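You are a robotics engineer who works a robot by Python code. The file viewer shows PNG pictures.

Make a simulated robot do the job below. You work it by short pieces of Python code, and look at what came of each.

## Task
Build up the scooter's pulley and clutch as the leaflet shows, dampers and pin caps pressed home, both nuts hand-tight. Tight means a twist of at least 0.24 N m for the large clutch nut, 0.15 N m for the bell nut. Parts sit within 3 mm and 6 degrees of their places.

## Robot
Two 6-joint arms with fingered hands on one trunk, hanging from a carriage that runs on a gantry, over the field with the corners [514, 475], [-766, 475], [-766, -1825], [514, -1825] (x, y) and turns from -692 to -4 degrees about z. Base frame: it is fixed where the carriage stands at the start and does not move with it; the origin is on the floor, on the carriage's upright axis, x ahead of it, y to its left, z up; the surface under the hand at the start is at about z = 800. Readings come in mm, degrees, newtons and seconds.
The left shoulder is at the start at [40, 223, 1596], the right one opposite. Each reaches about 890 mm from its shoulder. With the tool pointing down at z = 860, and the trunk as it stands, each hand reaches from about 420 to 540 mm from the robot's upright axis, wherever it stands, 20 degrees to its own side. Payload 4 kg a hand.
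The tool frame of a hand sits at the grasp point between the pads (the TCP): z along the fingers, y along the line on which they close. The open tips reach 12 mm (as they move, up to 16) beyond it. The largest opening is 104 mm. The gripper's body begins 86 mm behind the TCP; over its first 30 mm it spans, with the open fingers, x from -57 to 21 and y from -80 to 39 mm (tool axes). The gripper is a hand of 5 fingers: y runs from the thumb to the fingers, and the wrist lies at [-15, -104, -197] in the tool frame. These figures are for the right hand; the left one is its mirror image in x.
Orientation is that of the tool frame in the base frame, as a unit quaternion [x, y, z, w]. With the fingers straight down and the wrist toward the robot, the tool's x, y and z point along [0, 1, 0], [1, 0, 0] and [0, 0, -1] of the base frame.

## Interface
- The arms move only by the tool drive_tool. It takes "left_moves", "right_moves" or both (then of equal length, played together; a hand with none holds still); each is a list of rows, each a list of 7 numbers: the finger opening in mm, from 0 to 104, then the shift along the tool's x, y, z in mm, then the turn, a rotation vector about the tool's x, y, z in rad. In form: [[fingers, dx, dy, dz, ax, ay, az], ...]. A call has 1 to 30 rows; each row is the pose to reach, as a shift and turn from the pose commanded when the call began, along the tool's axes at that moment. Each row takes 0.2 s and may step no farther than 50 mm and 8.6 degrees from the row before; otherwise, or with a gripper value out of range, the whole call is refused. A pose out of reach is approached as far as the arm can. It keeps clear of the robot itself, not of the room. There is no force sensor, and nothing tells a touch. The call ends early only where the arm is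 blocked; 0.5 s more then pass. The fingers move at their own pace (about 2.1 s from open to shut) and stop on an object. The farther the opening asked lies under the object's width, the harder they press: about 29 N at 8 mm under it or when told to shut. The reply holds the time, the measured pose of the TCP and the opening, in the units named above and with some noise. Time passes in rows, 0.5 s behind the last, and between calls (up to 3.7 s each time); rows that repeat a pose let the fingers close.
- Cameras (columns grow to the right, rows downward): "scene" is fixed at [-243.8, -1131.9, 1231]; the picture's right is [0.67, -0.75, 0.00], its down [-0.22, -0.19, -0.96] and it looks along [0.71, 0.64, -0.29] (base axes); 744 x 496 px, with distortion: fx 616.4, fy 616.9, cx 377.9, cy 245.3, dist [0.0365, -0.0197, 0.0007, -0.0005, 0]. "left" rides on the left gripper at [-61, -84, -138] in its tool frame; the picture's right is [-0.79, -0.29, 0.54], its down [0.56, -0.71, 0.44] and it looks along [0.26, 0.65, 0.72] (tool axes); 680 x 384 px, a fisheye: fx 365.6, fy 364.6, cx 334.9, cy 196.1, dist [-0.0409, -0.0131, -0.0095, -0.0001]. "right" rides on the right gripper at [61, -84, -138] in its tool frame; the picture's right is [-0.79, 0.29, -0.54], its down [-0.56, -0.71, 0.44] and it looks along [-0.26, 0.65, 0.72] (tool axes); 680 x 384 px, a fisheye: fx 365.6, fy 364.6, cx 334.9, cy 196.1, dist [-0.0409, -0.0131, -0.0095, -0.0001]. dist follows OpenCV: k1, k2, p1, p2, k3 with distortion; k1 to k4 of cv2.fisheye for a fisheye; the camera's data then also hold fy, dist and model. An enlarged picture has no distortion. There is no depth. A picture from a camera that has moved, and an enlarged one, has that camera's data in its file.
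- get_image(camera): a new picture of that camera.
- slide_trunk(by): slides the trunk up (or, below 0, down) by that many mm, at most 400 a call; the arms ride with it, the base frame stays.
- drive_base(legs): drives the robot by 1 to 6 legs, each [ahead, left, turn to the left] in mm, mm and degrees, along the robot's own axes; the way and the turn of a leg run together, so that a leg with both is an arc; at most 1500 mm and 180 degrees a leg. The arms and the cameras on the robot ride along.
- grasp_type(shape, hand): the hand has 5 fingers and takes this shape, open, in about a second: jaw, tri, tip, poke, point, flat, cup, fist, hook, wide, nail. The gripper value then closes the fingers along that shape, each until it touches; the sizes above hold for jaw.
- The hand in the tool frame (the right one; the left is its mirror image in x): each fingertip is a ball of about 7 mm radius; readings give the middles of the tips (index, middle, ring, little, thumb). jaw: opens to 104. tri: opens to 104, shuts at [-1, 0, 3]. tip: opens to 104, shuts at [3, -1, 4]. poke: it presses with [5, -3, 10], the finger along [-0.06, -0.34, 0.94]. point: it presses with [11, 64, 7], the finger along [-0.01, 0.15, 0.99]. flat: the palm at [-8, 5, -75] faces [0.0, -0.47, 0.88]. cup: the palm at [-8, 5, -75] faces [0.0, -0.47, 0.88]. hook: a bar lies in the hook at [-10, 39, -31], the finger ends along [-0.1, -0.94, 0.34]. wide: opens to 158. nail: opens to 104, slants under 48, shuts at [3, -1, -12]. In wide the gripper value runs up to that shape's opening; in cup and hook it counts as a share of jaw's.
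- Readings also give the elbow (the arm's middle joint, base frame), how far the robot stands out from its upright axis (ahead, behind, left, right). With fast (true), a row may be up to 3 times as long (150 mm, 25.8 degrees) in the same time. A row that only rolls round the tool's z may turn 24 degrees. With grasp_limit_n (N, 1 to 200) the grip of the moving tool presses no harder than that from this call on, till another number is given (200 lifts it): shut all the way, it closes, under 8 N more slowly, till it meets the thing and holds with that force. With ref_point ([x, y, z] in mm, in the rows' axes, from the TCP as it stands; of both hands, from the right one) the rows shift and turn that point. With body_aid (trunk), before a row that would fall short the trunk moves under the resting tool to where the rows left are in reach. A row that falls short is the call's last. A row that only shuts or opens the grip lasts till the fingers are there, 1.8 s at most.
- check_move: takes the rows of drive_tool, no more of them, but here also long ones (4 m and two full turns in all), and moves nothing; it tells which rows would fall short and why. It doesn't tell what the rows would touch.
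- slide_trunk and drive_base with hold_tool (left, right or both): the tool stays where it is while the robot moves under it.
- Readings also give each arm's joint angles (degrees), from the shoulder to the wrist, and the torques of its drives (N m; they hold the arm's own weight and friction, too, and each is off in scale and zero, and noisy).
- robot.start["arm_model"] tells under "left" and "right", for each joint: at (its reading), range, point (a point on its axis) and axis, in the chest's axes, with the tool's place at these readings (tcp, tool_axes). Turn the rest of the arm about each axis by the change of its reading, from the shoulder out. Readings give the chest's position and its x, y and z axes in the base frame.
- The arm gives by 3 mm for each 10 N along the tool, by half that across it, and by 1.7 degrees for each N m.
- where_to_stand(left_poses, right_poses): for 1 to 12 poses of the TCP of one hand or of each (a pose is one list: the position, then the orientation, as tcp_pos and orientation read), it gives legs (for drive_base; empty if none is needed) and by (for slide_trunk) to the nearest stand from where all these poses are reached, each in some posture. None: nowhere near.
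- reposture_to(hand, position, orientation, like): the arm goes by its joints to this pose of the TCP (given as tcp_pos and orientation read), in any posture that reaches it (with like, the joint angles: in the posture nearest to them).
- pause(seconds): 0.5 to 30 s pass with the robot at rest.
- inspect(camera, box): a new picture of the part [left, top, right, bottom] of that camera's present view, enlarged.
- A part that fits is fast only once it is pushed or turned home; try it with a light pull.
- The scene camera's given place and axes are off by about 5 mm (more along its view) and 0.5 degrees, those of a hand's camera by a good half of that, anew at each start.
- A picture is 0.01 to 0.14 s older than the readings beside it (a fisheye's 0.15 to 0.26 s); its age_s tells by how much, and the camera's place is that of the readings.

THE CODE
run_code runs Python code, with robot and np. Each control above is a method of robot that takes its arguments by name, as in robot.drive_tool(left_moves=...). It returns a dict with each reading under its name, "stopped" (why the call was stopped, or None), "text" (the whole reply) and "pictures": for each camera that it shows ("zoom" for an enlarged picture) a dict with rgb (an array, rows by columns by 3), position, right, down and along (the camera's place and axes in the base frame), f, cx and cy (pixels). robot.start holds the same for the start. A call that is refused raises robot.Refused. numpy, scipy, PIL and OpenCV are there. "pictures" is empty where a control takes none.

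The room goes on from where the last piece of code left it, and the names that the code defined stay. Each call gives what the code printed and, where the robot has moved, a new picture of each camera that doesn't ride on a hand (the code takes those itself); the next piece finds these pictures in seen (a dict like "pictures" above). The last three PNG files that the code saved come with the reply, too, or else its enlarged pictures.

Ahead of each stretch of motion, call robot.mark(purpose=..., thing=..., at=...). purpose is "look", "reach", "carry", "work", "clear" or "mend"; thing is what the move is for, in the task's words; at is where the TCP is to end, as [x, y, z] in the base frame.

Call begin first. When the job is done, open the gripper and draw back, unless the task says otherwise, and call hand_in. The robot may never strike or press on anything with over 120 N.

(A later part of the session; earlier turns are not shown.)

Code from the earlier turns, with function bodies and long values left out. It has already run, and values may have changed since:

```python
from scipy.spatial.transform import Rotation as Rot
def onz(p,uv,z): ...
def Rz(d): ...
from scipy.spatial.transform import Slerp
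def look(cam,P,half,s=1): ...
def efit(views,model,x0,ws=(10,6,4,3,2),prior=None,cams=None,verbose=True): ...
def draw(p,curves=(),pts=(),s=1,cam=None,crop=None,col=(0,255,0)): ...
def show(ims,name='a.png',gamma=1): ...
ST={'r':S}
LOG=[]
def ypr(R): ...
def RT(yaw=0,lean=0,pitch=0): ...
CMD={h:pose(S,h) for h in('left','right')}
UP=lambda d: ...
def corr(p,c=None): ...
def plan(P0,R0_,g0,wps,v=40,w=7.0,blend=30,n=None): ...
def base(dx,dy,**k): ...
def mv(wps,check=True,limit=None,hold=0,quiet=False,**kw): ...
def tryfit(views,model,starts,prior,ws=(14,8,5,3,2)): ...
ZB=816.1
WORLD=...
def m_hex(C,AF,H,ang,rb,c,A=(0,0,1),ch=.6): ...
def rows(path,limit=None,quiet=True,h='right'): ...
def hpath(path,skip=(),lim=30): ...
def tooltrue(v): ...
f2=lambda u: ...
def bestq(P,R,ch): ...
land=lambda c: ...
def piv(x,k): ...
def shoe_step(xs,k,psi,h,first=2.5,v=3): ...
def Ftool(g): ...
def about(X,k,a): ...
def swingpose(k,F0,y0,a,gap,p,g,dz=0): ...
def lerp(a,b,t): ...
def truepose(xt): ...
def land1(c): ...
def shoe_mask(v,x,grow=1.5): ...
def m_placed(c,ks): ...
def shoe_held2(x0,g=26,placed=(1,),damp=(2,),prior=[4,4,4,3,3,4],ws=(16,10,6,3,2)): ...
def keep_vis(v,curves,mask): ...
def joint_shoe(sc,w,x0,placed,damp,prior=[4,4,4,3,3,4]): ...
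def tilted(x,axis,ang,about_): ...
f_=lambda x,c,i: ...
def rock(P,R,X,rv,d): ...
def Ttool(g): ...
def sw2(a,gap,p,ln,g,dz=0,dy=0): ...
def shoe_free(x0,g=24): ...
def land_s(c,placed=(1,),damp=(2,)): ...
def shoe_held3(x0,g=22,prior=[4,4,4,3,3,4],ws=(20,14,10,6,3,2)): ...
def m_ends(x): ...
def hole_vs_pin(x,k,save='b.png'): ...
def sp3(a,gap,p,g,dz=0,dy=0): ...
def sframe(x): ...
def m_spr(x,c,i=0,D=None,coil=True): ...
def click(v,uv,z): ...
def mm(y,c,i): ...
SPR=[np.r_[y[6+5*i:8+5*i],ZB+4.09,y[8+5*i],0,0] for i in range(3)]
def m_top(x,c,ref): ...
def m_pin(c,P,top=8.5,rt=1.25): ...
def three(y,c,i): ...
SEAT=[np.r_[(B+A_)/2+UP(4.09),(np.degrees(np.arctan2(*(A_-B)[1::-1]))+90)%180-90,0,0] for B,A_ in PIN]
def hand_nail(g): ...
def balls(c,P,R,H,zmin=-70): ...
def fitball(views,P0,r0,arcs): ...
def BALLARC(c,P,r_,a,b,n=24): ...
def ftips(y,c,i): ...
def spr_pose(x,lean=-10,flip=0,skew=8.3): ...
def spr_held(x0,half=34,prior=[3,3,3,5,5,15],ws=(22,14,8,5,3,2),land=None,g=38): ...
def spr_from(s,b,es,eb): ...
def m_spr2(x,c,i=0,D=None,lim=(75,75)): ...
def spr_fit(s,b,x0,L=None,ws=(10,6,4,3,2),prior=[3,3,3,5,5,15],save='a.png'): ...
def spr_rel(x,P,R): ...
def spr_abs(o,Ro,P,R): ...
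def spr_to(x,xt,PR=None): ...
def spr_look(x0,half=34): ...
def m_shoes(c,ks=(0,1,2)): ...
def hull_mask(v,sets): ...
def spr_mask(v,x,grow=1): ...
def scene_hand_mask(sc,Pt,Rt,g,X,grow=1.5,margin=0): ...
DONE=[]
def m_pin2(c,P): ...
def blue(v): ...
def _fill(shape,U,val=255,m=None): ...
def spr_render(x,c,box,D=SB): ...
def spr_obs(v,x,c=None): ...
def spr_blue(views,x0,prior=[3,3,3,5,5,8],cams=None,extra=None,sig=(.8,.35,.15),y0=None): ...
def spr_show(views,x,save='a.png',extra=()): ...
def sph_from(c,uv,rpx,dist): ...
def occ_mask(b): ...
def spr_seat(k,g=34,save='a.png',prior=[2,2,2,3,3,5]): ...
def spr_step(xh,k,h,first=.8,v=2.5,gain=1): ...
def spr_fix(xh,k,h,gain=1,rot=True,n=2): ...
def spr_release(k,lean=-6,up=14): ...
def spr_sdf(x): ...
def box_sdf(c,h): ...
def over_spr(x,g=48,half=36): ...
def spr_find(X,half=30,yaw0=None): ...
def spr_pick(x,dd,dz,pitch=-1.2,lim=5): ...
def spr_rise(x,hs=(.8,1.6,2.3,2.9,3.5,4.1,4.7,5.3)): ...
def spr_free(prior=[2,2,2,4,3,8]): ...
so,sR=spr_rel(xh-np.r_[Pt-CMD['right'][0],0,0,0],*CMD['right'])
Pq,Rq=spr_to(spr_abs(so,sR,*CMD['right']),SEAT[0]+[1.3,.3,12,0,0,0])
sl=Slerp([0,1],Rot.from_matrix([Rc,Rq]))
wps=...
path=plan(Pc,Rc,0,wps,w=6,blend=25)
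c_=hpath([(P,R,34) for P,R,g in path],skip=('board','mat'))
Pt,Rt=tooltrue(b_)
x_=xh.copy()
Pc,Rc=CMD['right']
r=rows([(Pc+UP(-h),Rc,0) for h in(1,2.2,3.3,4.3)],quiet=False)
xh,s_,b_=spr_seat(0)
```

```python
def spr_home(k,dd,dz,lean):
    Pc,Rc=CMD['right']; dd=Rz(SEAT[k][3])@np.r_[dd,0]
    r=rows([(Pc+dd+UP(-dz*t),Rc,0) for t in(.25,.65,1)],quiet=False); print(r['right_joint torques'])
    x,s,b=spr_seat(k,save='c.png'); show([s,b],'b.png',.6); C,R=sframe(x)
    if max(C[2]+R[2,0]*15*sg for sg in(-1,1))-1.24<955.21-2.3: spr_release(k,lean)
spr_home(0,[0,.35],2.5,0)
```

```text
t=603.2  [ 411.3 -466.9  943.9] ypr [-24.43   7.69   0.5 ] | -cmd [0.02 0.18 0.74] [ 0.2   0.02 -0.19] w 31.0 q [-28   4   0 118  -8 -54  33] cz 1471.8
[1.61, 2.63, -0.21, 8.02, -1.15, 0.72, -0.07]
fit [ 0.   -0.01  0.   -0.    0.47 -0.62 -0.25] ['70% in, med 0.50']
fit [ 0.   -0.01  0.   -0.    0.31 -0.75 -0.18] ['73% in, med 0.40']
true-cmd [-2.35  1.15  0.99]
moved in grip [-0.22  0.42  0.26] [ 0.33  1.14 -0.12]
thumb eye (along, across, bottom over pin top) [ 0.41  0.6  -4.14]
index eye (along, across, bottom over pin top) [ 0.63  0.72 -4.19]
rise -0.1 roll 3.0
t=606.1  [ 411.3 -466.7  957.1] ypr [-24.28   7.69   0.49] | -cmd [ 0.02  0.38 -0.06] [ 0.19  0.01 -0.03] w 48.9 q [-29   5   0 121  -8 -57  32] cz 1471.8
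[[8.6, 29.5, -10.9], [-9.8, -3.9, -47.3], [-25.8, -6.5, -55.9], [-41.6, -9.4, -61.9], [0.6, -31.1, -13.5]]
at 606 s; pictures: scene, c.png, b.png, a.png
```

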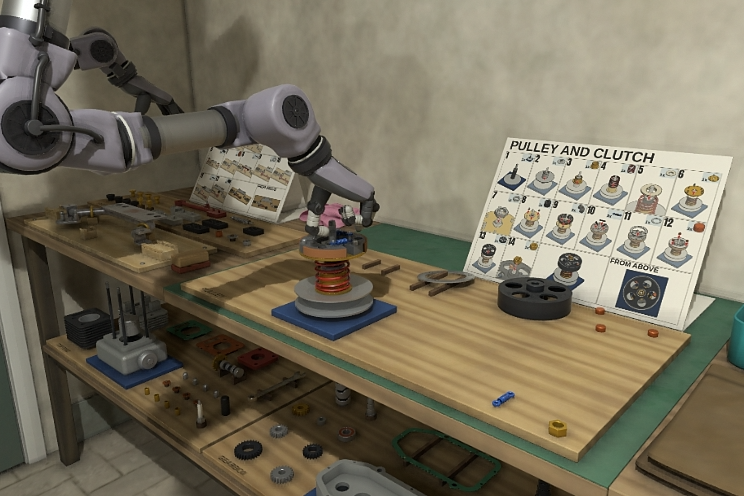

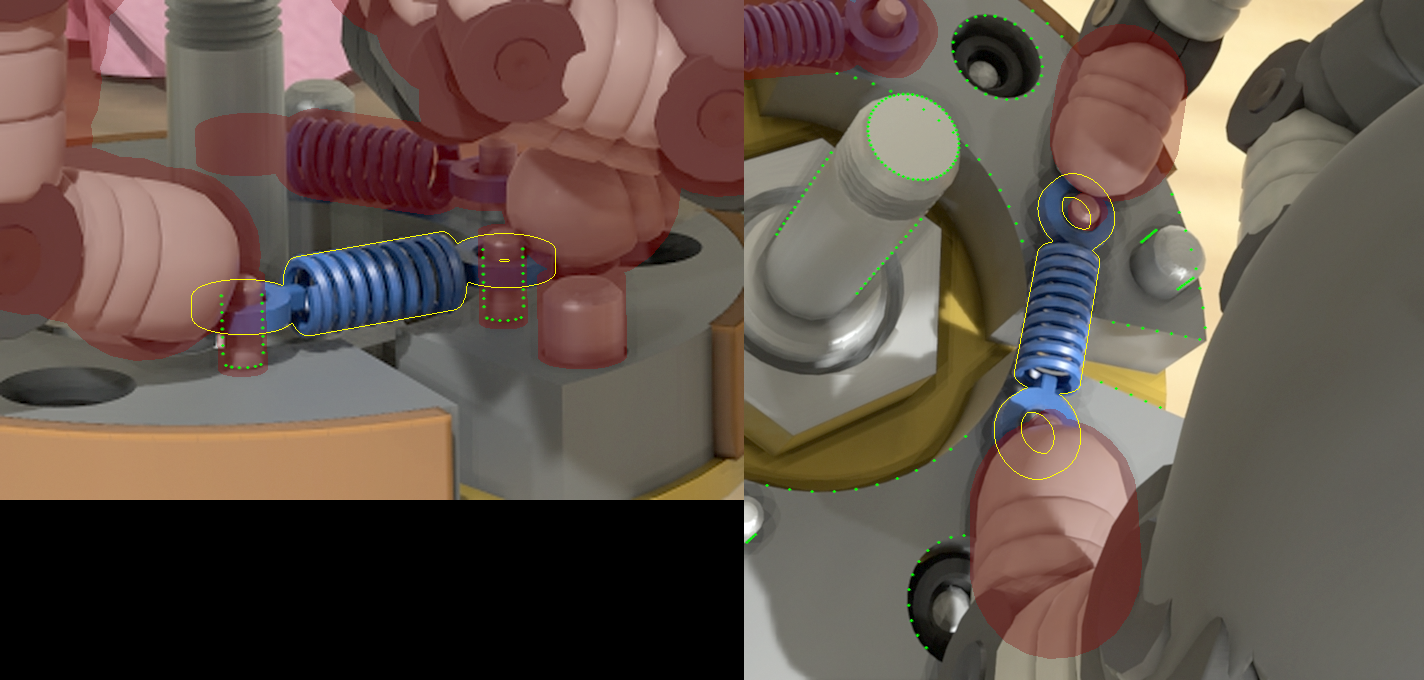

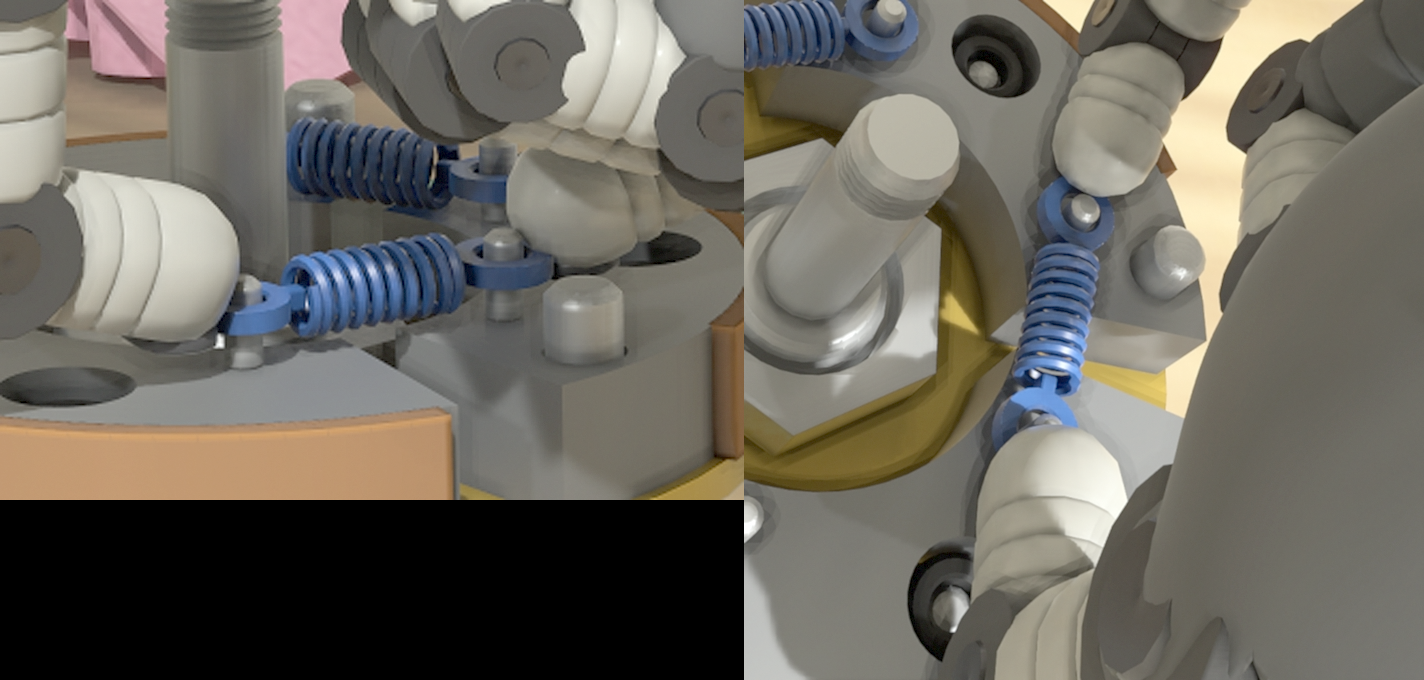

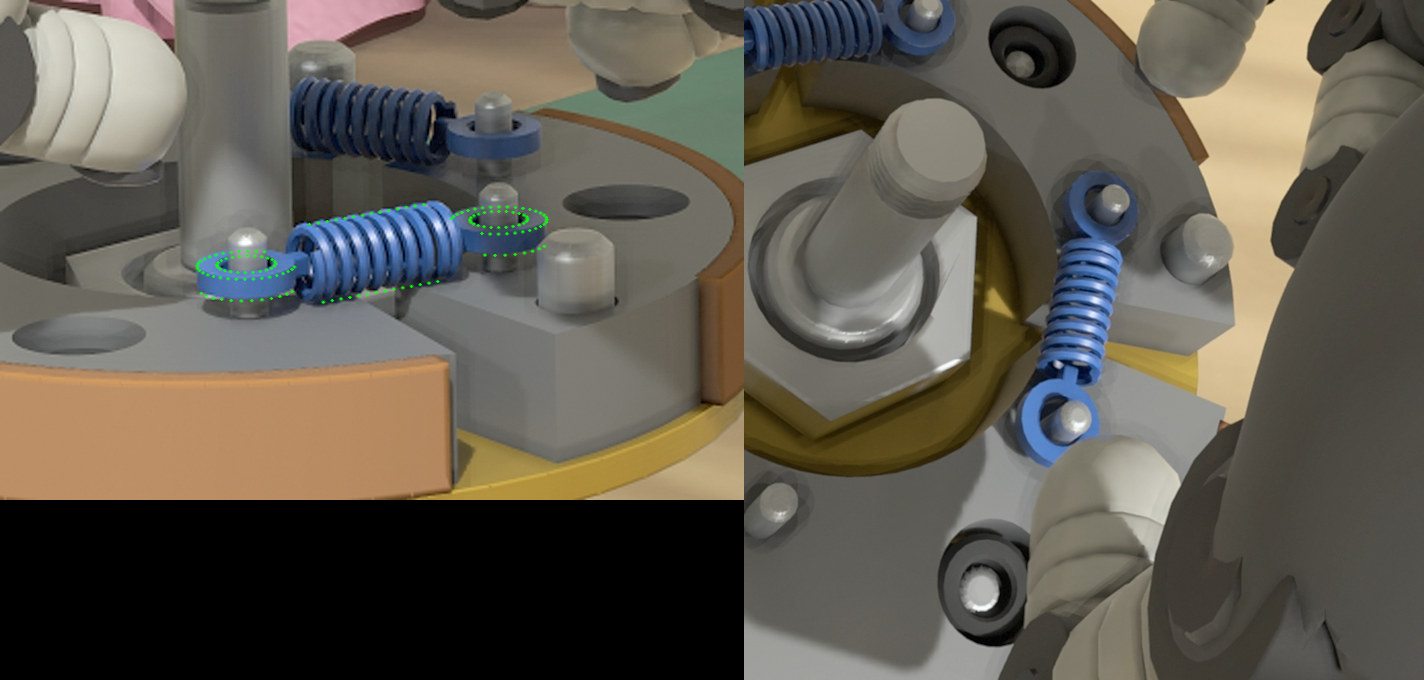

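```python
DONE.append(SEAT[0].copy()); WORLD['b0']=spr_sdf(SEAT[0])
b0_=np.array(ST['r']['robot x, y, heading'][:2]); d=np.r_[np.array([20,-225])-b0_,0]; Pc,Rc=CMD['right']; c_=np.array([20,-225,1471.8])
C,Rs=sframe(SPR[2]); Pg,Rg=spr_pose(SPR[2],-5); Pg,Rg=rock(Pg,Rg,C,Rs[:,1]*-1.2,Rs@[-2.2,.6,0]); print(bestq(Pg,Rg,c_),bestq(*spr_pose(SEAT[2],-5),c_))
c1=hpath([(Pc+d*t,Rc,47) for t in np.linspace(0,1,12)]); print(c1)
e=np.array([-1.5,.8,.3]); wps=[(Pg+[0,60,70],Rg,49,35),(Pg-e+UP(22),Rg,49,20),(Pg-e+UP(6),Rg,49,6)]
path=plan(Pc+d,Rc,47,wps); c2=hpath(path,skip=('board','mat')); print(len(path),c2)
if min(list(c1.values())+list(c2.values()))>4:
    robot.mark(purpose='reach',thing='third blue spring',at=[float(v) for v in Pg])
    base(d[0],d[1]); r=mv(wps,hold=1,limit=20); Pt,Rt,s_,b_=over_spr(SPR[2])
```

```text
(9, array([-12.42,  31.76,   0.  ,  66.73,  28.85, -19.4 ,   3.69])) (16, array([-14.97,  -6.76,   0.  , 115.3 ,  13.78, -67.86, -41.95]))
{'spindle': 27.6, 'plate': 11.1, 'cnut': 29.3, 'dp0': 20.3, 'pins': 11.0, 'dp1': 22.4, 's1': 14.8, 's0': 12.2, 'b1': 27.3, 'b0': 12.1}
15 {}
base [  85.1 -156.9   -0.4] -> [  22.  -221.8   -0.4]
t=607.5  [ 345.4 -533.1  956.6] ypr [-24.28   7.69   0.49] | -cmd [0. 0. 0.] [ 0.1   0.   -0.01] w 48.9 q [-29   5   0 121  -8 -57  32] cz 1473.1
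t=610.7  [ 361.7 -795.1  816.9] ypr [-12.61  -4.69  -1.82] | -cmd [-1.97  0.36  1.  ] [ 0.1   0.06 -0.12] w 48.7 q [-13  32   0  69  28 -20   6] cz 1473.1
vp [ 0.42 -0.68  0.5 ] true-cmd [-2.6   1.36  1.37]
tips in spring frame [[ 26.85   0.93   8.53]
 [-34.71   1.47   9.09]]
at 611 s; pictures: scene, a.png
```

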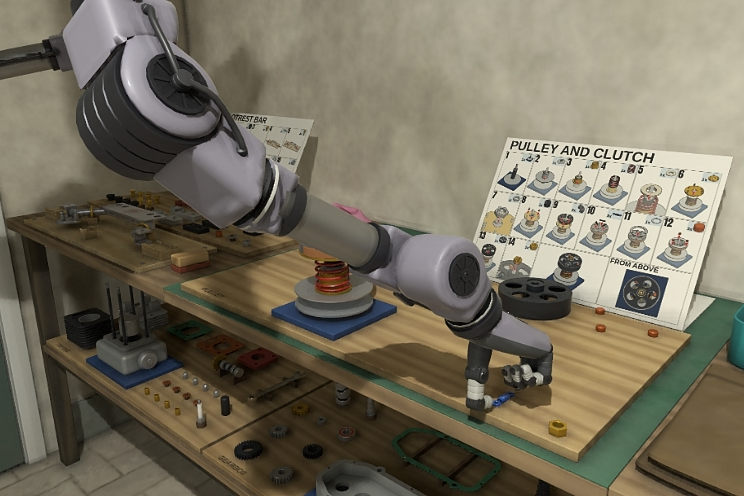

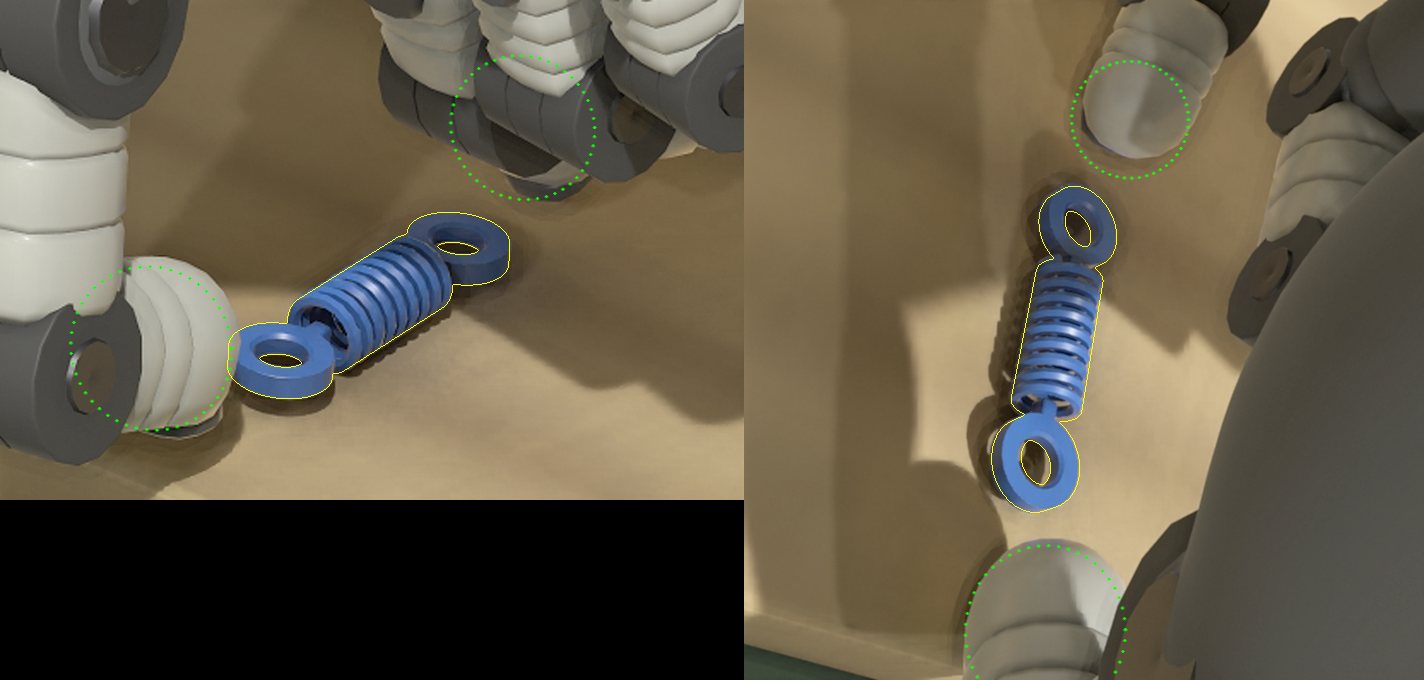

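```python
spr_pick(SPR[2],[1.2,.3],7.7,pitch=0)
if ST['r']['right_grip_width']>33: spr_rise(SPR[2])
```

```text
t=612.5  [ 366.9 -796.3  809.2] ypr [-12.6   -4.67  -1.99] | -cmd [ 2.02 -1.05  1.  ] [ 0.08 -0.1  -0.12] w 37.0 q [-12  32   0  66  29 -20   3] cz 1473.1
[4.24, 10.08, 0.0, 3.85, -0.73, 0.3, -0.2] [5.16, 11.18, 0.01, 5.46, -0.98, 0.67, -0.05] [  8.   23.9 -11.8   0.4 -25.4 -12.9]
t=614.6  [ 365.  -795.1  813. ] ypr [-12.61  -4.69  -1.82] | -cmd [ 0.12  0.15 -0.5 ] [ 0.1   0.06 -0.12] w 7.8 q [-12  32   0  68  28 -20   5] cz 1473.1
[  7.    7.3 -12.    1.2 -13.6 -13. ]
at 615 s; pictures: scene, a.png, b.png
```

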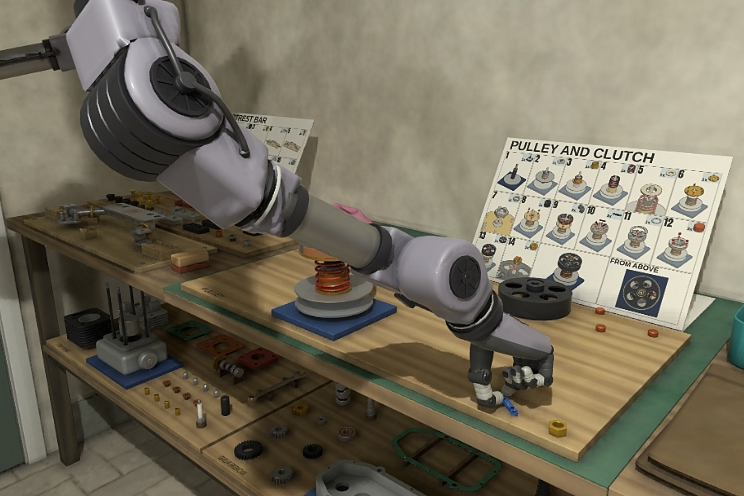

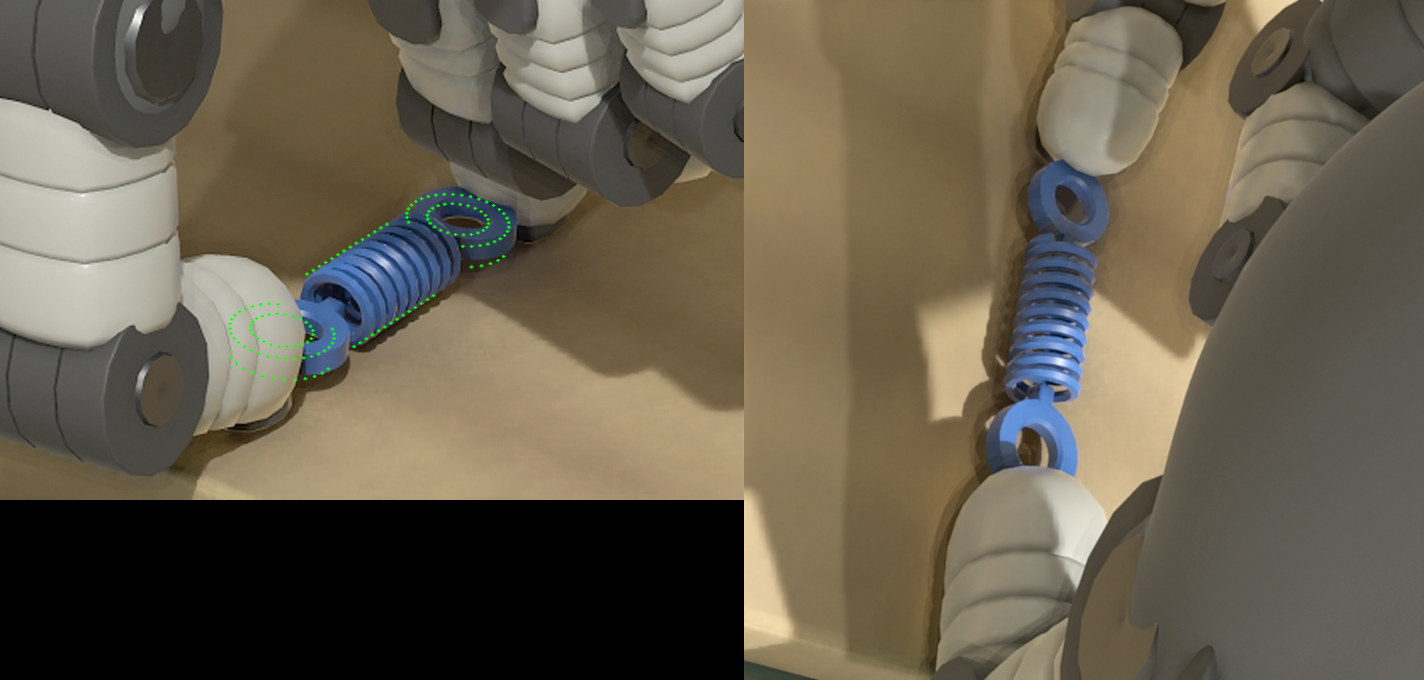

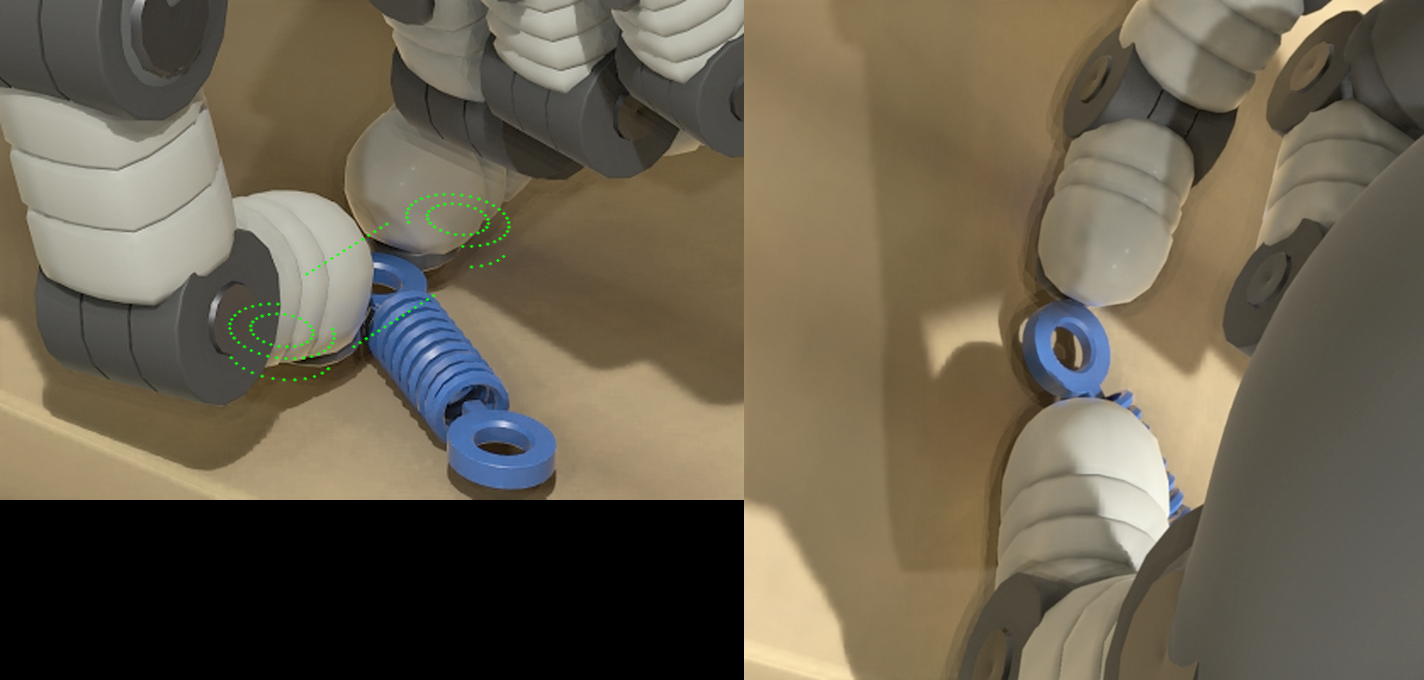

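```python
Pc,Rc=CMD['right']; robot.mark(purpose='mend',thing='third blue spring',at=[float(v) for v in Pc+UP(16)])
r=rows([(Pc,Rc,20),(Pc+UP(1),Rc,24),(Pc+UP(7),Rc,36),(Pc+UP(14),Rc,49),(Pc+UP(16),Rc,49)],limit=20,quiet=False)
x,s_=spr_find(np.array([358,-802,820.]),yaw0=50); show(draw(s_,m_spr(x,corr(s_))),'a.png'); SPR[2]=np.r_[x[:4],0,0]
ch=np.array(ST['r']['chest position'])
for ln in(-8,-5,0): print(ln,bestq(*spr_pose(SPR[2],ln),ch))
```

```text
t=616.5  [ 364.3 -795.5  829.6] ypr [-12.61  -4.69  -1.82] | -cmd [-0.58 -0.25  0.1 ] [ 0.1   0.06 -0.12] w 49.4 q [-15  34   0  72  26 -22   9] cz 1473.1
fit [ 361.65 -805.2   820.19   87.25   -0.03   -0.2 ] ['86% in, med 0.17']
-8 (-99, None)
-5 (-99, None)
0 (-99, None)
at 616 s; pictures: scene, a.png
```

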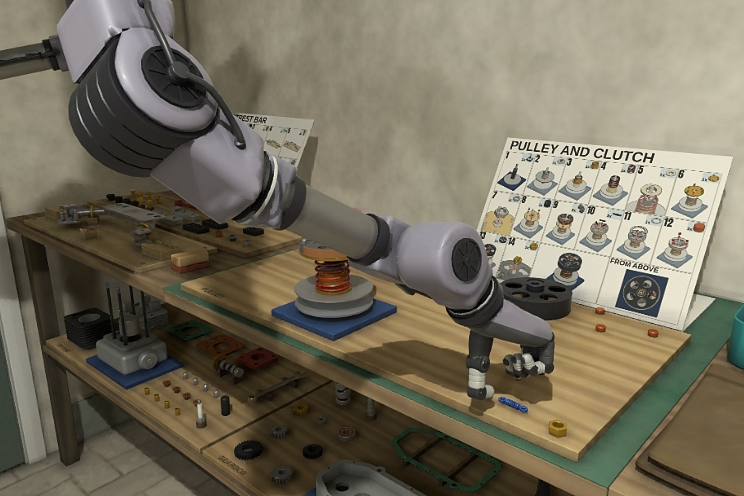

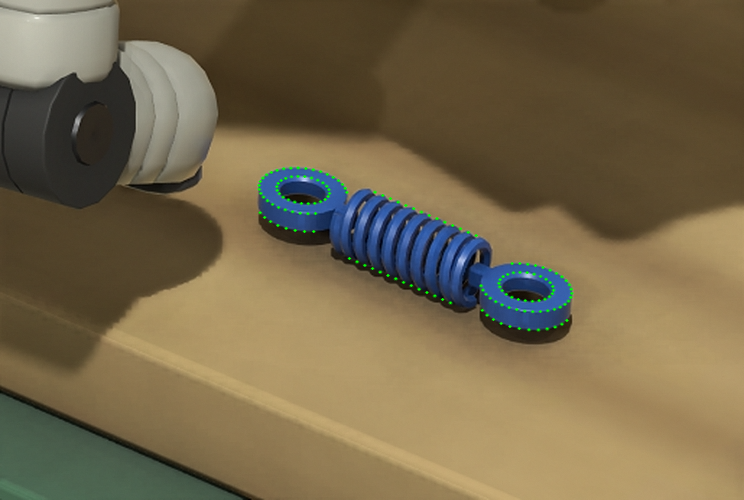

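```python
s_=look('scene',np.array([356,-871,822.]),22); show(s_,'a.png',.8)
for fl in(0,1):
    for bx,by in((22,-222),(22,-300),(-25,-330)):
        print(fl,bx,by,bestq(*spr_pose(SPR[2],-3,fl),np.array([bx,by,1472.5])))
```

```text
0 22 -222 (-99, None)
0 22 -300 (-99, None)
0 -25 -330 (-99, None)
1 22 -222 (33, array([  6.55,  20.98,   0.  ,  48.79, -17.64, -64.72, 104.93]))
1 22 -300 (36, array([  1.93,  13.9 ,   0.  ,  59.74, -23.61, -72.68, 107.74]))
1 -25 -330 (32, array([ 10.06,   9.89,   0.  ,  51.18, -28.19, -72.53, 108.85]))
at 616 s; pictures: a.png
```

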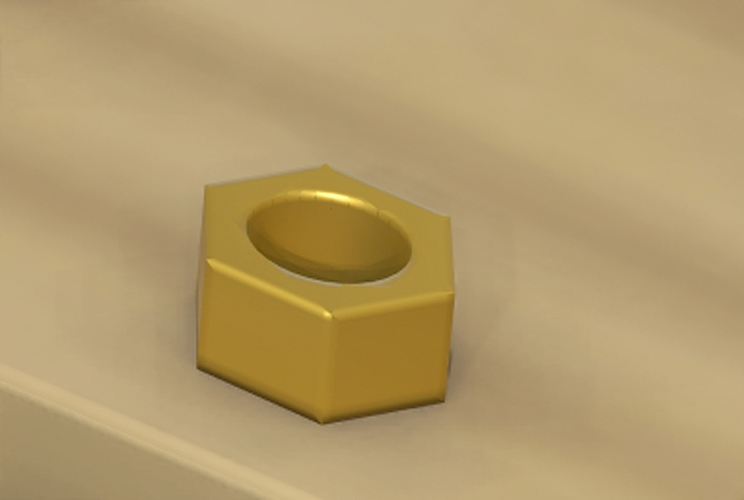

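```python
cs=corr(s_); bot=[onz(cs,u,ZB) for u in((197,368),(323,424),(445,402))]; print(bot)
topuv=[(205,185),(326,164),(450,216),(454,292),(330,318),(208,261)]
for Hn in(9,10,11):
    T=np.array([onz(cs,u,ZB+Hn) for u in topuv]); print(Hn,T.mean(0),np.linalg.norm(T-T.mean(0),axis=1),T[[5,4,3]][:,:2]-np.array(bot)[:,:2])
T=np.array([onz(cs,u,ZB+10) for u in topuv]); C=T.mean(0); ang=np.degrees(np.arctan2(*(T[0]-C)[1::-1]))
fn=lambda y,c,i:m_hex(np.r_[y[:2],ZB+y[2]],y[3],y[2],y[4],y[5],c,ch=.4)
yn=tryfit([s_],fn,[np.r_[C[:2],10,19,ang+a,6.7] for a in(0,30)],prior=[2,2,1,1,5,1]) if False else None
best=[efit([s_],fn,np.r_[C[:2],10,19,ang+a,6.7],prior=[2,2,1,1,5,1],ws=(10,6,3,2)) for a in(0,30)]
show([draw(s_,fn(y,cs,0)) for y in best],'a.png',.8)
```

```text
[array([ 339.65, -864.41,  816.1 ]), array([ 339.23, -875.45,  816.1 ]), array([ 348.39, -881.33,  816.1 ])]
9 [ 350.18 -869.74  825.1 ] [11.01 11.02 11.1  10.86 11.38 10.9 ] [[1.28 0.44]
 [0.79 0.57]
 [1.45 0.74]]
10 [ 348.7  -870.38  826.1 ] [10.98 11.   11.07 10.83 11.35 10.87] [[-0.18 -0.22]
 [-0.66 -0.06]
 [-0.03  0.12]]
11 [ 347.22 -871.03  827.1 ] [10.95 10.97 11.04 10.81 11.32 10.85] [[-1.64 -0.88]
 [-2.12 -0.69]
 [-1.51 -0.49]]
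fit [ 348.31 -870.52   10.38   19.29   86.02    6.36] ['48% in, med 0.18']
fit [ 348.54 -870.43   10.13   19.05  117.45    6.34] ['92% in, med 0.29']
at 616 s; pictures: a.png
```

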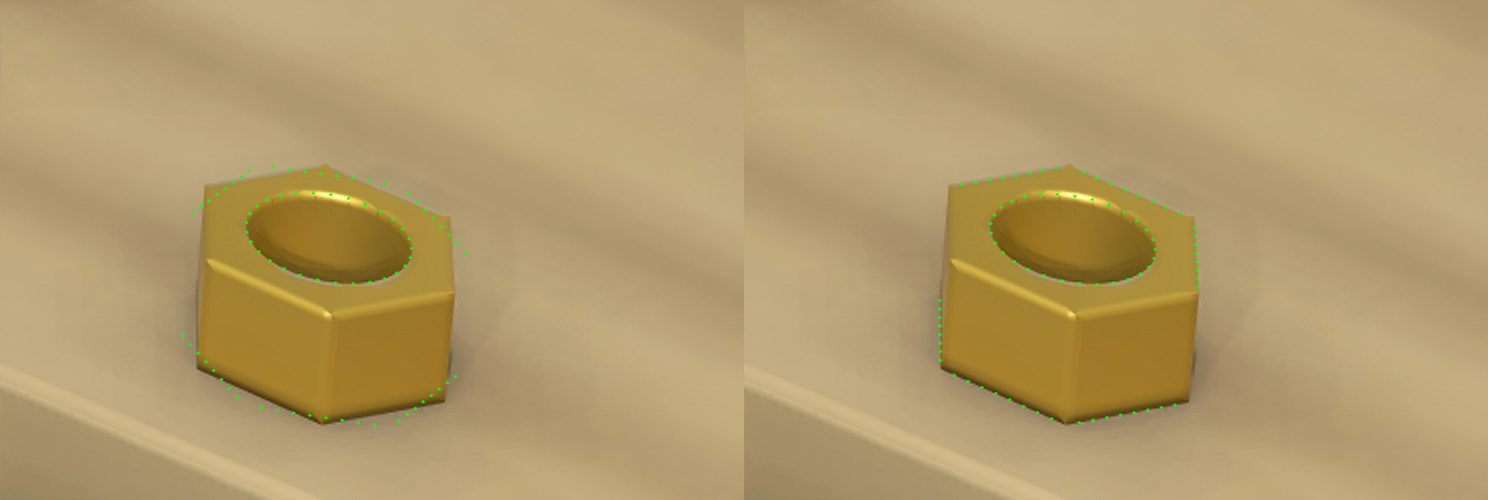

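```python
BN=best[1].copy()
def hex_sdf(y):
    def f(X):
        d=X[:,:2]-y[:2]; a=np.radians(y[4]+60*np.arange(6)); h=(d@np.array([np.cos(a),np.sin(a)])).max(1)-y[3]/2; v=X[:,2]-(ZB+y[2]); return np.hypot(np.maximum(h,0),np.maximum(v,0))+np.minimum(np.maximum(h,v),0)
    return f
WORLD['bnut']=hex_sdf(BN)
xf=SPR[2]+[0,0,0,-180,0,0]; C,Rs=sframe(xf); Pg,Rg=spr_pose(xf,-3); Pg,Rg=rock(Pg,Rg,C,Rs[:,1]*-1.2,Rs@[-2.2,.8,0])
print(ypr(Rg),[hpath([(Pg+UP(h),Rg,g)],skip=('board','mat')) for h,g in((0,49),(2,49),(2,46),(6,49))])
Pc,Rc=CMD['right']; e=np.array([-1.5,.8,.5]); wps=[(Pg-e+UP(24),RT(-60,-4,-1.8),49),(Pg-e+UP(20),Rg,48),(Pg-e+UP(7),Rg,48,4)]
path=plan(Pc,Rc,49,wps,blend=4); print(len(path),hpath(path,skip=('board','mat')))
```

```text
[-101.04   -2.8    -1.62] [{'bnut': 5.2}, {'bnut': 6.6}, {'bnut': 7.6}, {'bnut': 9.2}]
18 {'bnut': 10.0}
at 616 s; pictures: none, as the robot has not moved
```

```python
robot.mark(purpose='mend',thing='third blue spring',at=[float(v) for v in Pg])
r=mv(wps,hold=1,blend=4); Pt,Rt,s_,b_=over_spr(xf)
```

```text
t=620.4  [ 360.  -804.   817.2] ypr [-101.33   -2.84   -1.55] | -cmd [ 0.81 -0.49  0.68] [ 0.08  0.03 -0.29] w 48.6 q [  6  20   0  51 -19 -67 106] cz 1473.1
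vp [-0.13  0.06 -0.21] true-cmd [-0.22  1.88  0.81]
tips in spring frame [[ 28.99   2.11   7.98]
 [-34.62   1.73   8.96]]
at 620 s; pictures: scene, a.png
```

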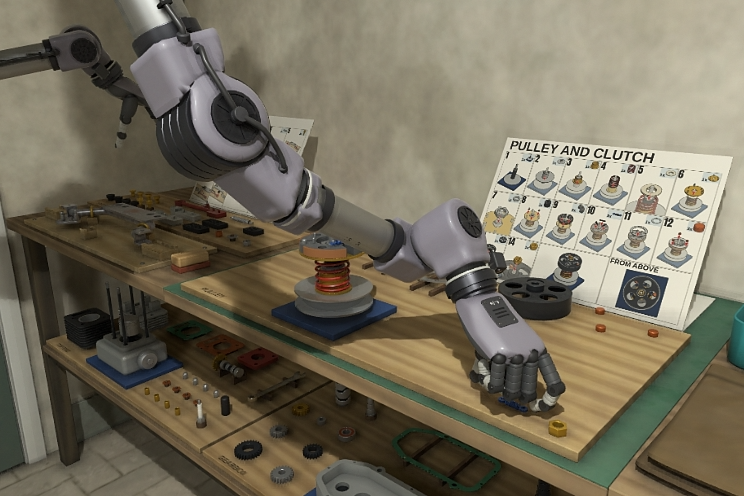

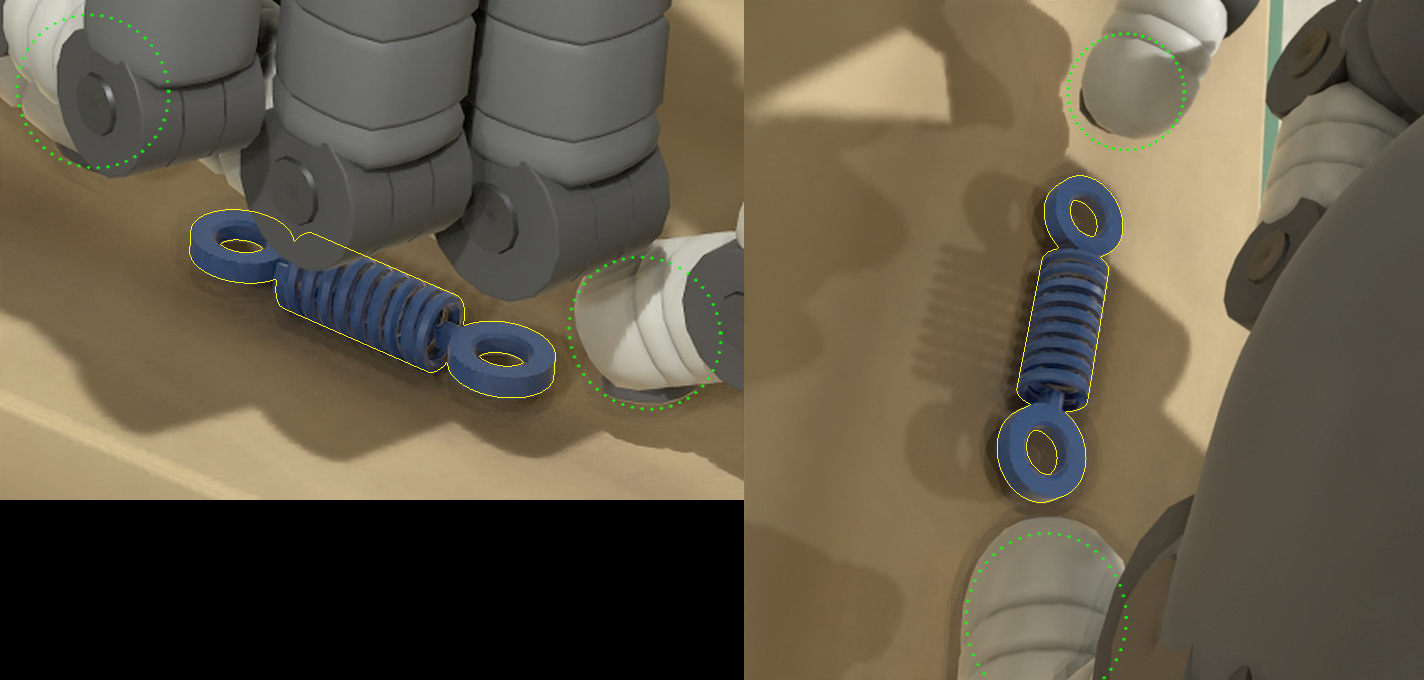

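```python
Pc,Rc=CMD['right']; dd=Rs@np.array([0,-2.2,0])
r=rows([(Pc+dd*.5+UP(-1),Rc,48),(Pc+dd+UP(-2.5),Rc,48),(Pc+dd+UP(-4),Rc,48),(Pc+dd+UP(-4.8),Rc,48),(Pc+dd+UP(-4.8),Rc,48)],quiet=False); Pt,Rt,s_,b_=over_spr(xf)
```

```text
t=621.6  [ 356.4 -804.   811.4] ypr [-101.21   -2.85   -1.43] | -cmd [-0.59 -0.6  -0.32] [ 0.2   0.02 -0.18] w 48.6 q [  6  20   0  50 -20 -66 106] cz 1473.1
vp [-0.19 -0.69 -0.87] true-cmd [0.35 2.07 1.61]
tips in spring frame [[ 28.79   0.41   3.95]
 [-34.81   0.16   4.99]]
at 622 s; pictures: scene, a.png
```

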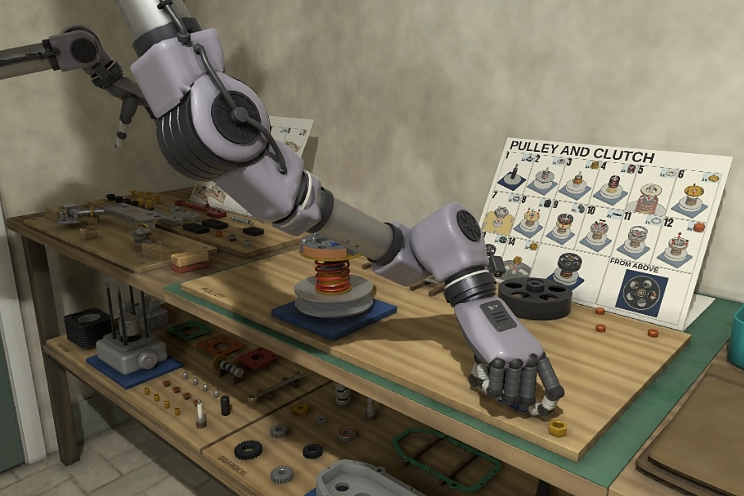

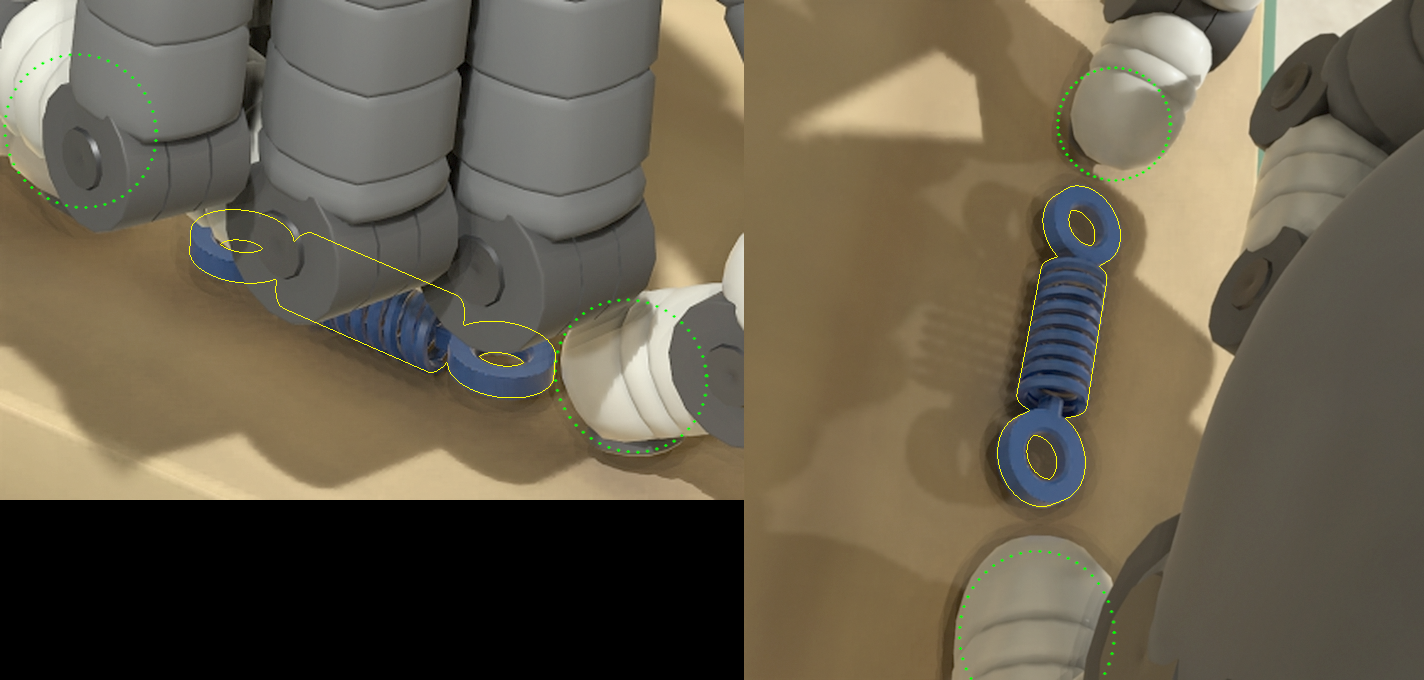

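```python
Pc,Rc=CMD['right']; dd=Rs@np.array([0,-.6,0])
r=rows([(Pc+dd,Rc,48),(Pc+dd,Rc,0),(Pc+dd,Rc,0)],limit=5,quiet=False); print(np.array(r['right_fingertips'])[[0,4]].ravel(),r['right_joint torques'],LOG[-2]['right_joint torques'])
s1=look('scene',C+UP(4),26); b1=look('right',C+UP(4),34); show([draw(s1,m_spr(xf,corr(s1))),b1['rgb']],'a.png',.7)
```

```text
t=623.2  [ 356.6 -804.3  811.8] ypr [-101.32   -2.83   -1.66] | -cmd [ 0.21 -0.93  0.08] [-0.03  0.04 -0.28] w 34.7 q [  6  20   0  50 -20 -66 106] cz 1473.1
[  8.   22.7 -11.9  -0.6 -26.2 -12.4] [9.0, 8.03, -0.17, 4.92, -1.09, -0.31, -0.14] [10.33, 8.25, -0.47, 5.46, -1.37, -0.22, -0.05]
at 623 s; pictures: scene, a.png
```

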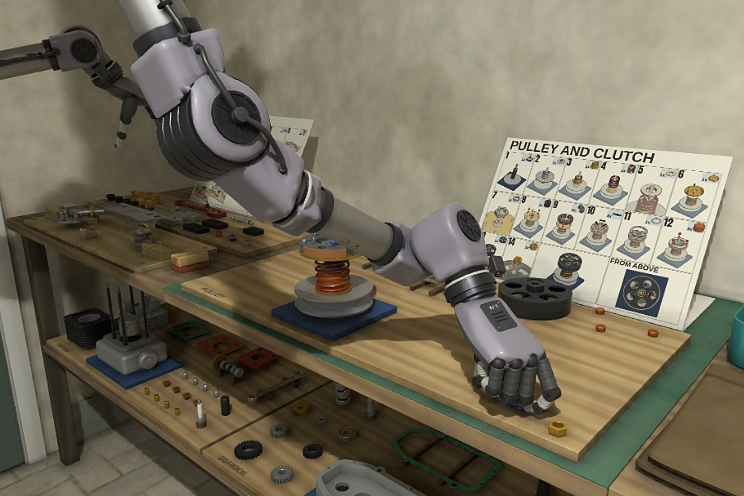

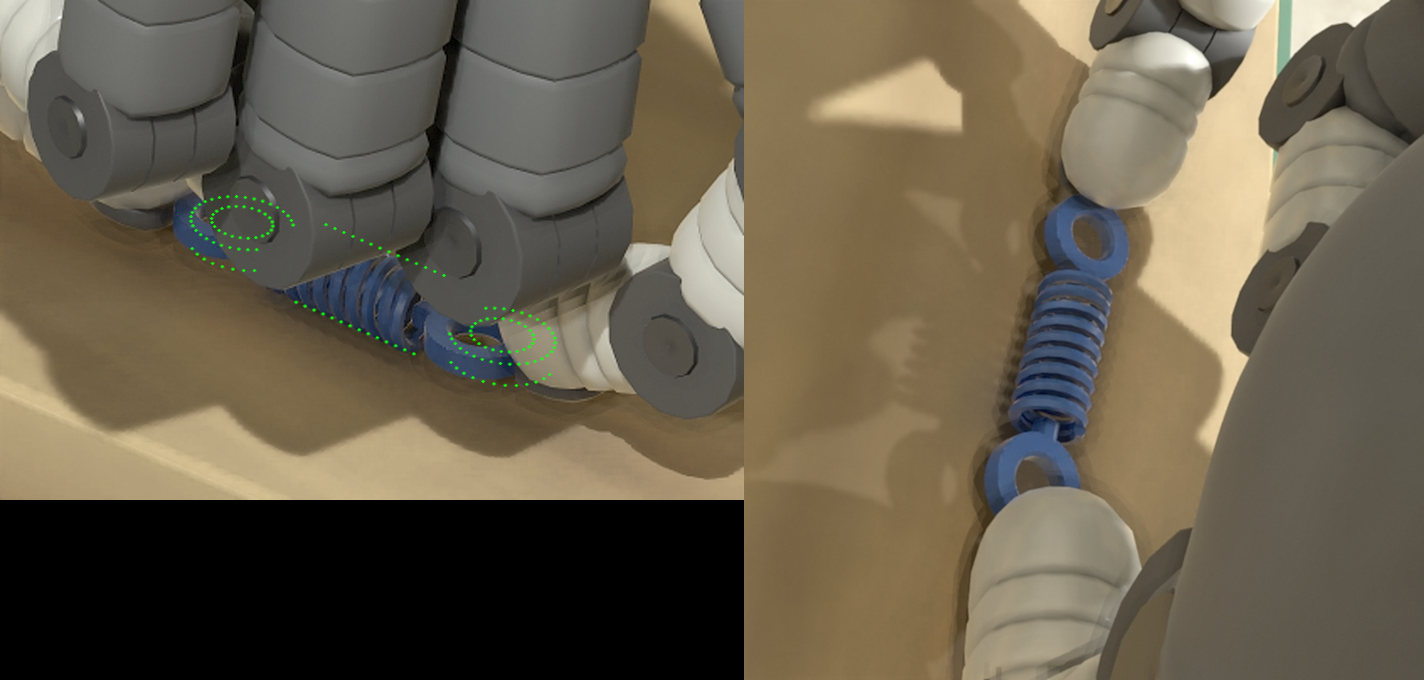

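```python
Pc,Rc=CMD['right']; X=Pc+Rc@[4.2,0,-8]
path=[(*rock(Pc,Rc,X,[0,0,-a],Rs@[0,.15*a,0]+UP(h)),0) for a,h in((.7,.4),(1.4,.9),(2,1.4),(2,2),(2,2.6),(2,3.3),(2,4))]
r=rows(path,quiet=False); print(np.array(r['right_fingertips'])[[0,4]].ravel())
s1=look('scene',C+UP(4),26); b1=look('right',C+UP(4),34); show([draw(s1,m_spr(xf,corr(s1))),b1['rgb']],'a.png',.7)
```

```text
t=624.9  [ 356.2 -803.3  815.4] ypr [-103.06   -2.8    -1.71] | -cmd [-0.52 -0.07 -0.32] [-0.08  0.03 -0.02] w 33.5 q [  6  20   0  51 -19 -68 107] cz 1473.1
[  8.2  23.4 -11.2  -0.6 -26.2 -12.4]
at 625 s; pictures: scene, a.png
```

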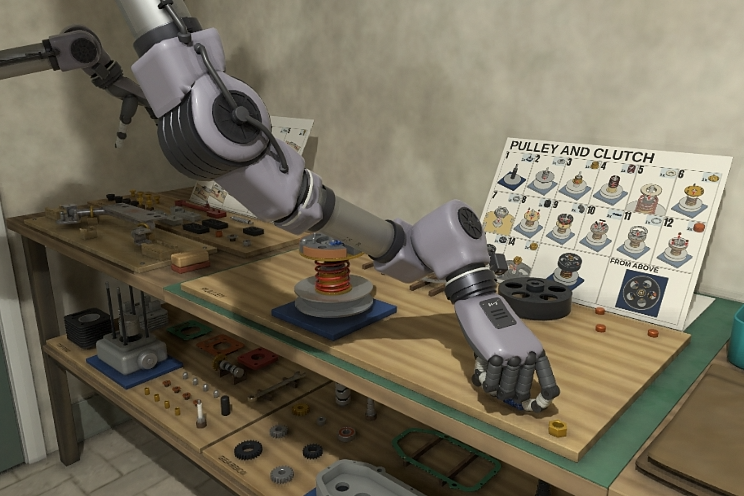

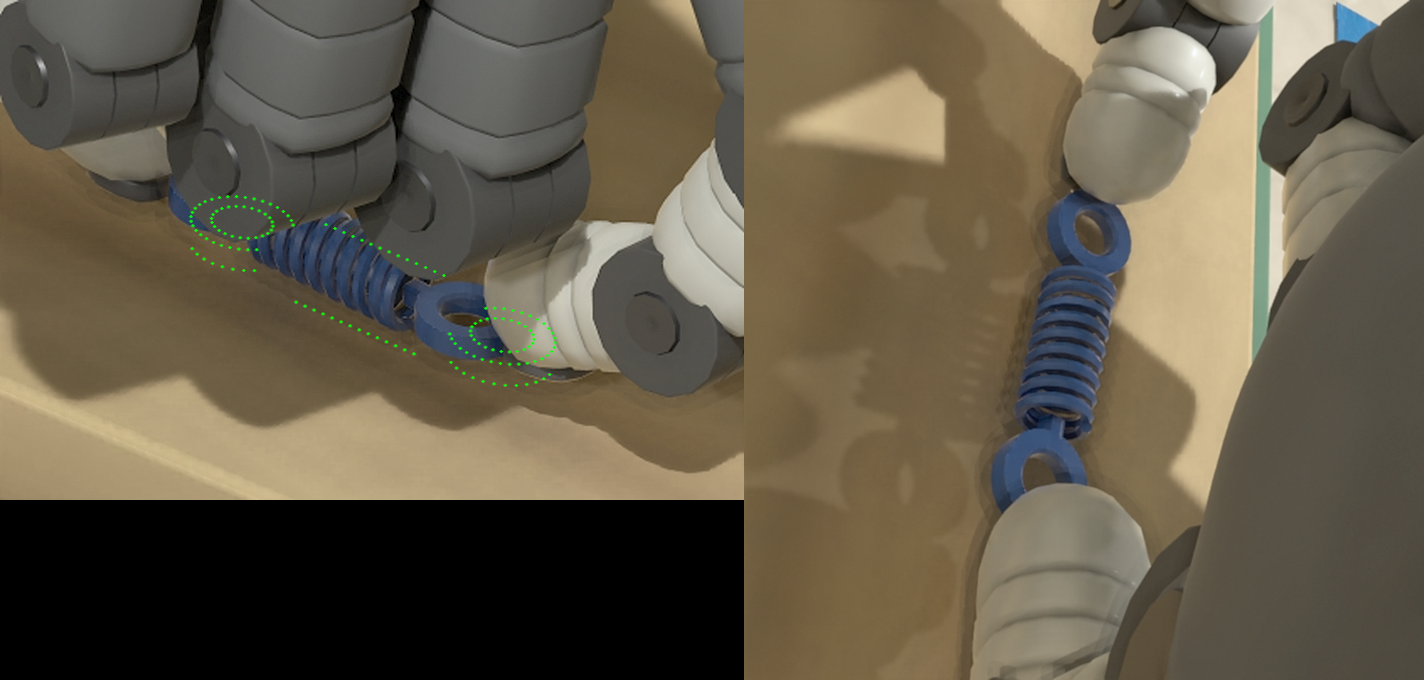

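```python
robot.mark(purpose='carry',thing='third blue spring',at=[float(v) for v in spr_pose(SEAT[2],-5)[0]])
Pc,Rc=CMD['right']
r=mv([(Pc+[2,4,14],Rc,0,8),(np.array([385,-700,862.]),RT(-50,-4,-1.6),0,25)],w=6,blend=8,hold=0); print(np.array(r['right_fingertips'])[[0,4]].ravel())
xh,o_,Ro_,Pt,Rt=spr_free()
```

```text
t=627.9  [ 385.1 -700.7  861.7] ypr [-50.18  -3.74  -1.57] | -cmd [ 0.1 -0.7 -0.3] [ 0.19 -0.18 -0.17] w 33.4 q [-12  17   0  84 -21 -53  66] cz 1473.1
[  8.2  23.4 -11.2  -0.6 -26.2 -12.4]
in grip [ 2.69  2.3  -4.04] moved [-1.71  2.82  3.88] [0.44 5.53 1.02] pose [ 387.45 -697.19  866.01  -42.51    1.03   -4.04]
at 628 s; pictures: scene, a.png
```

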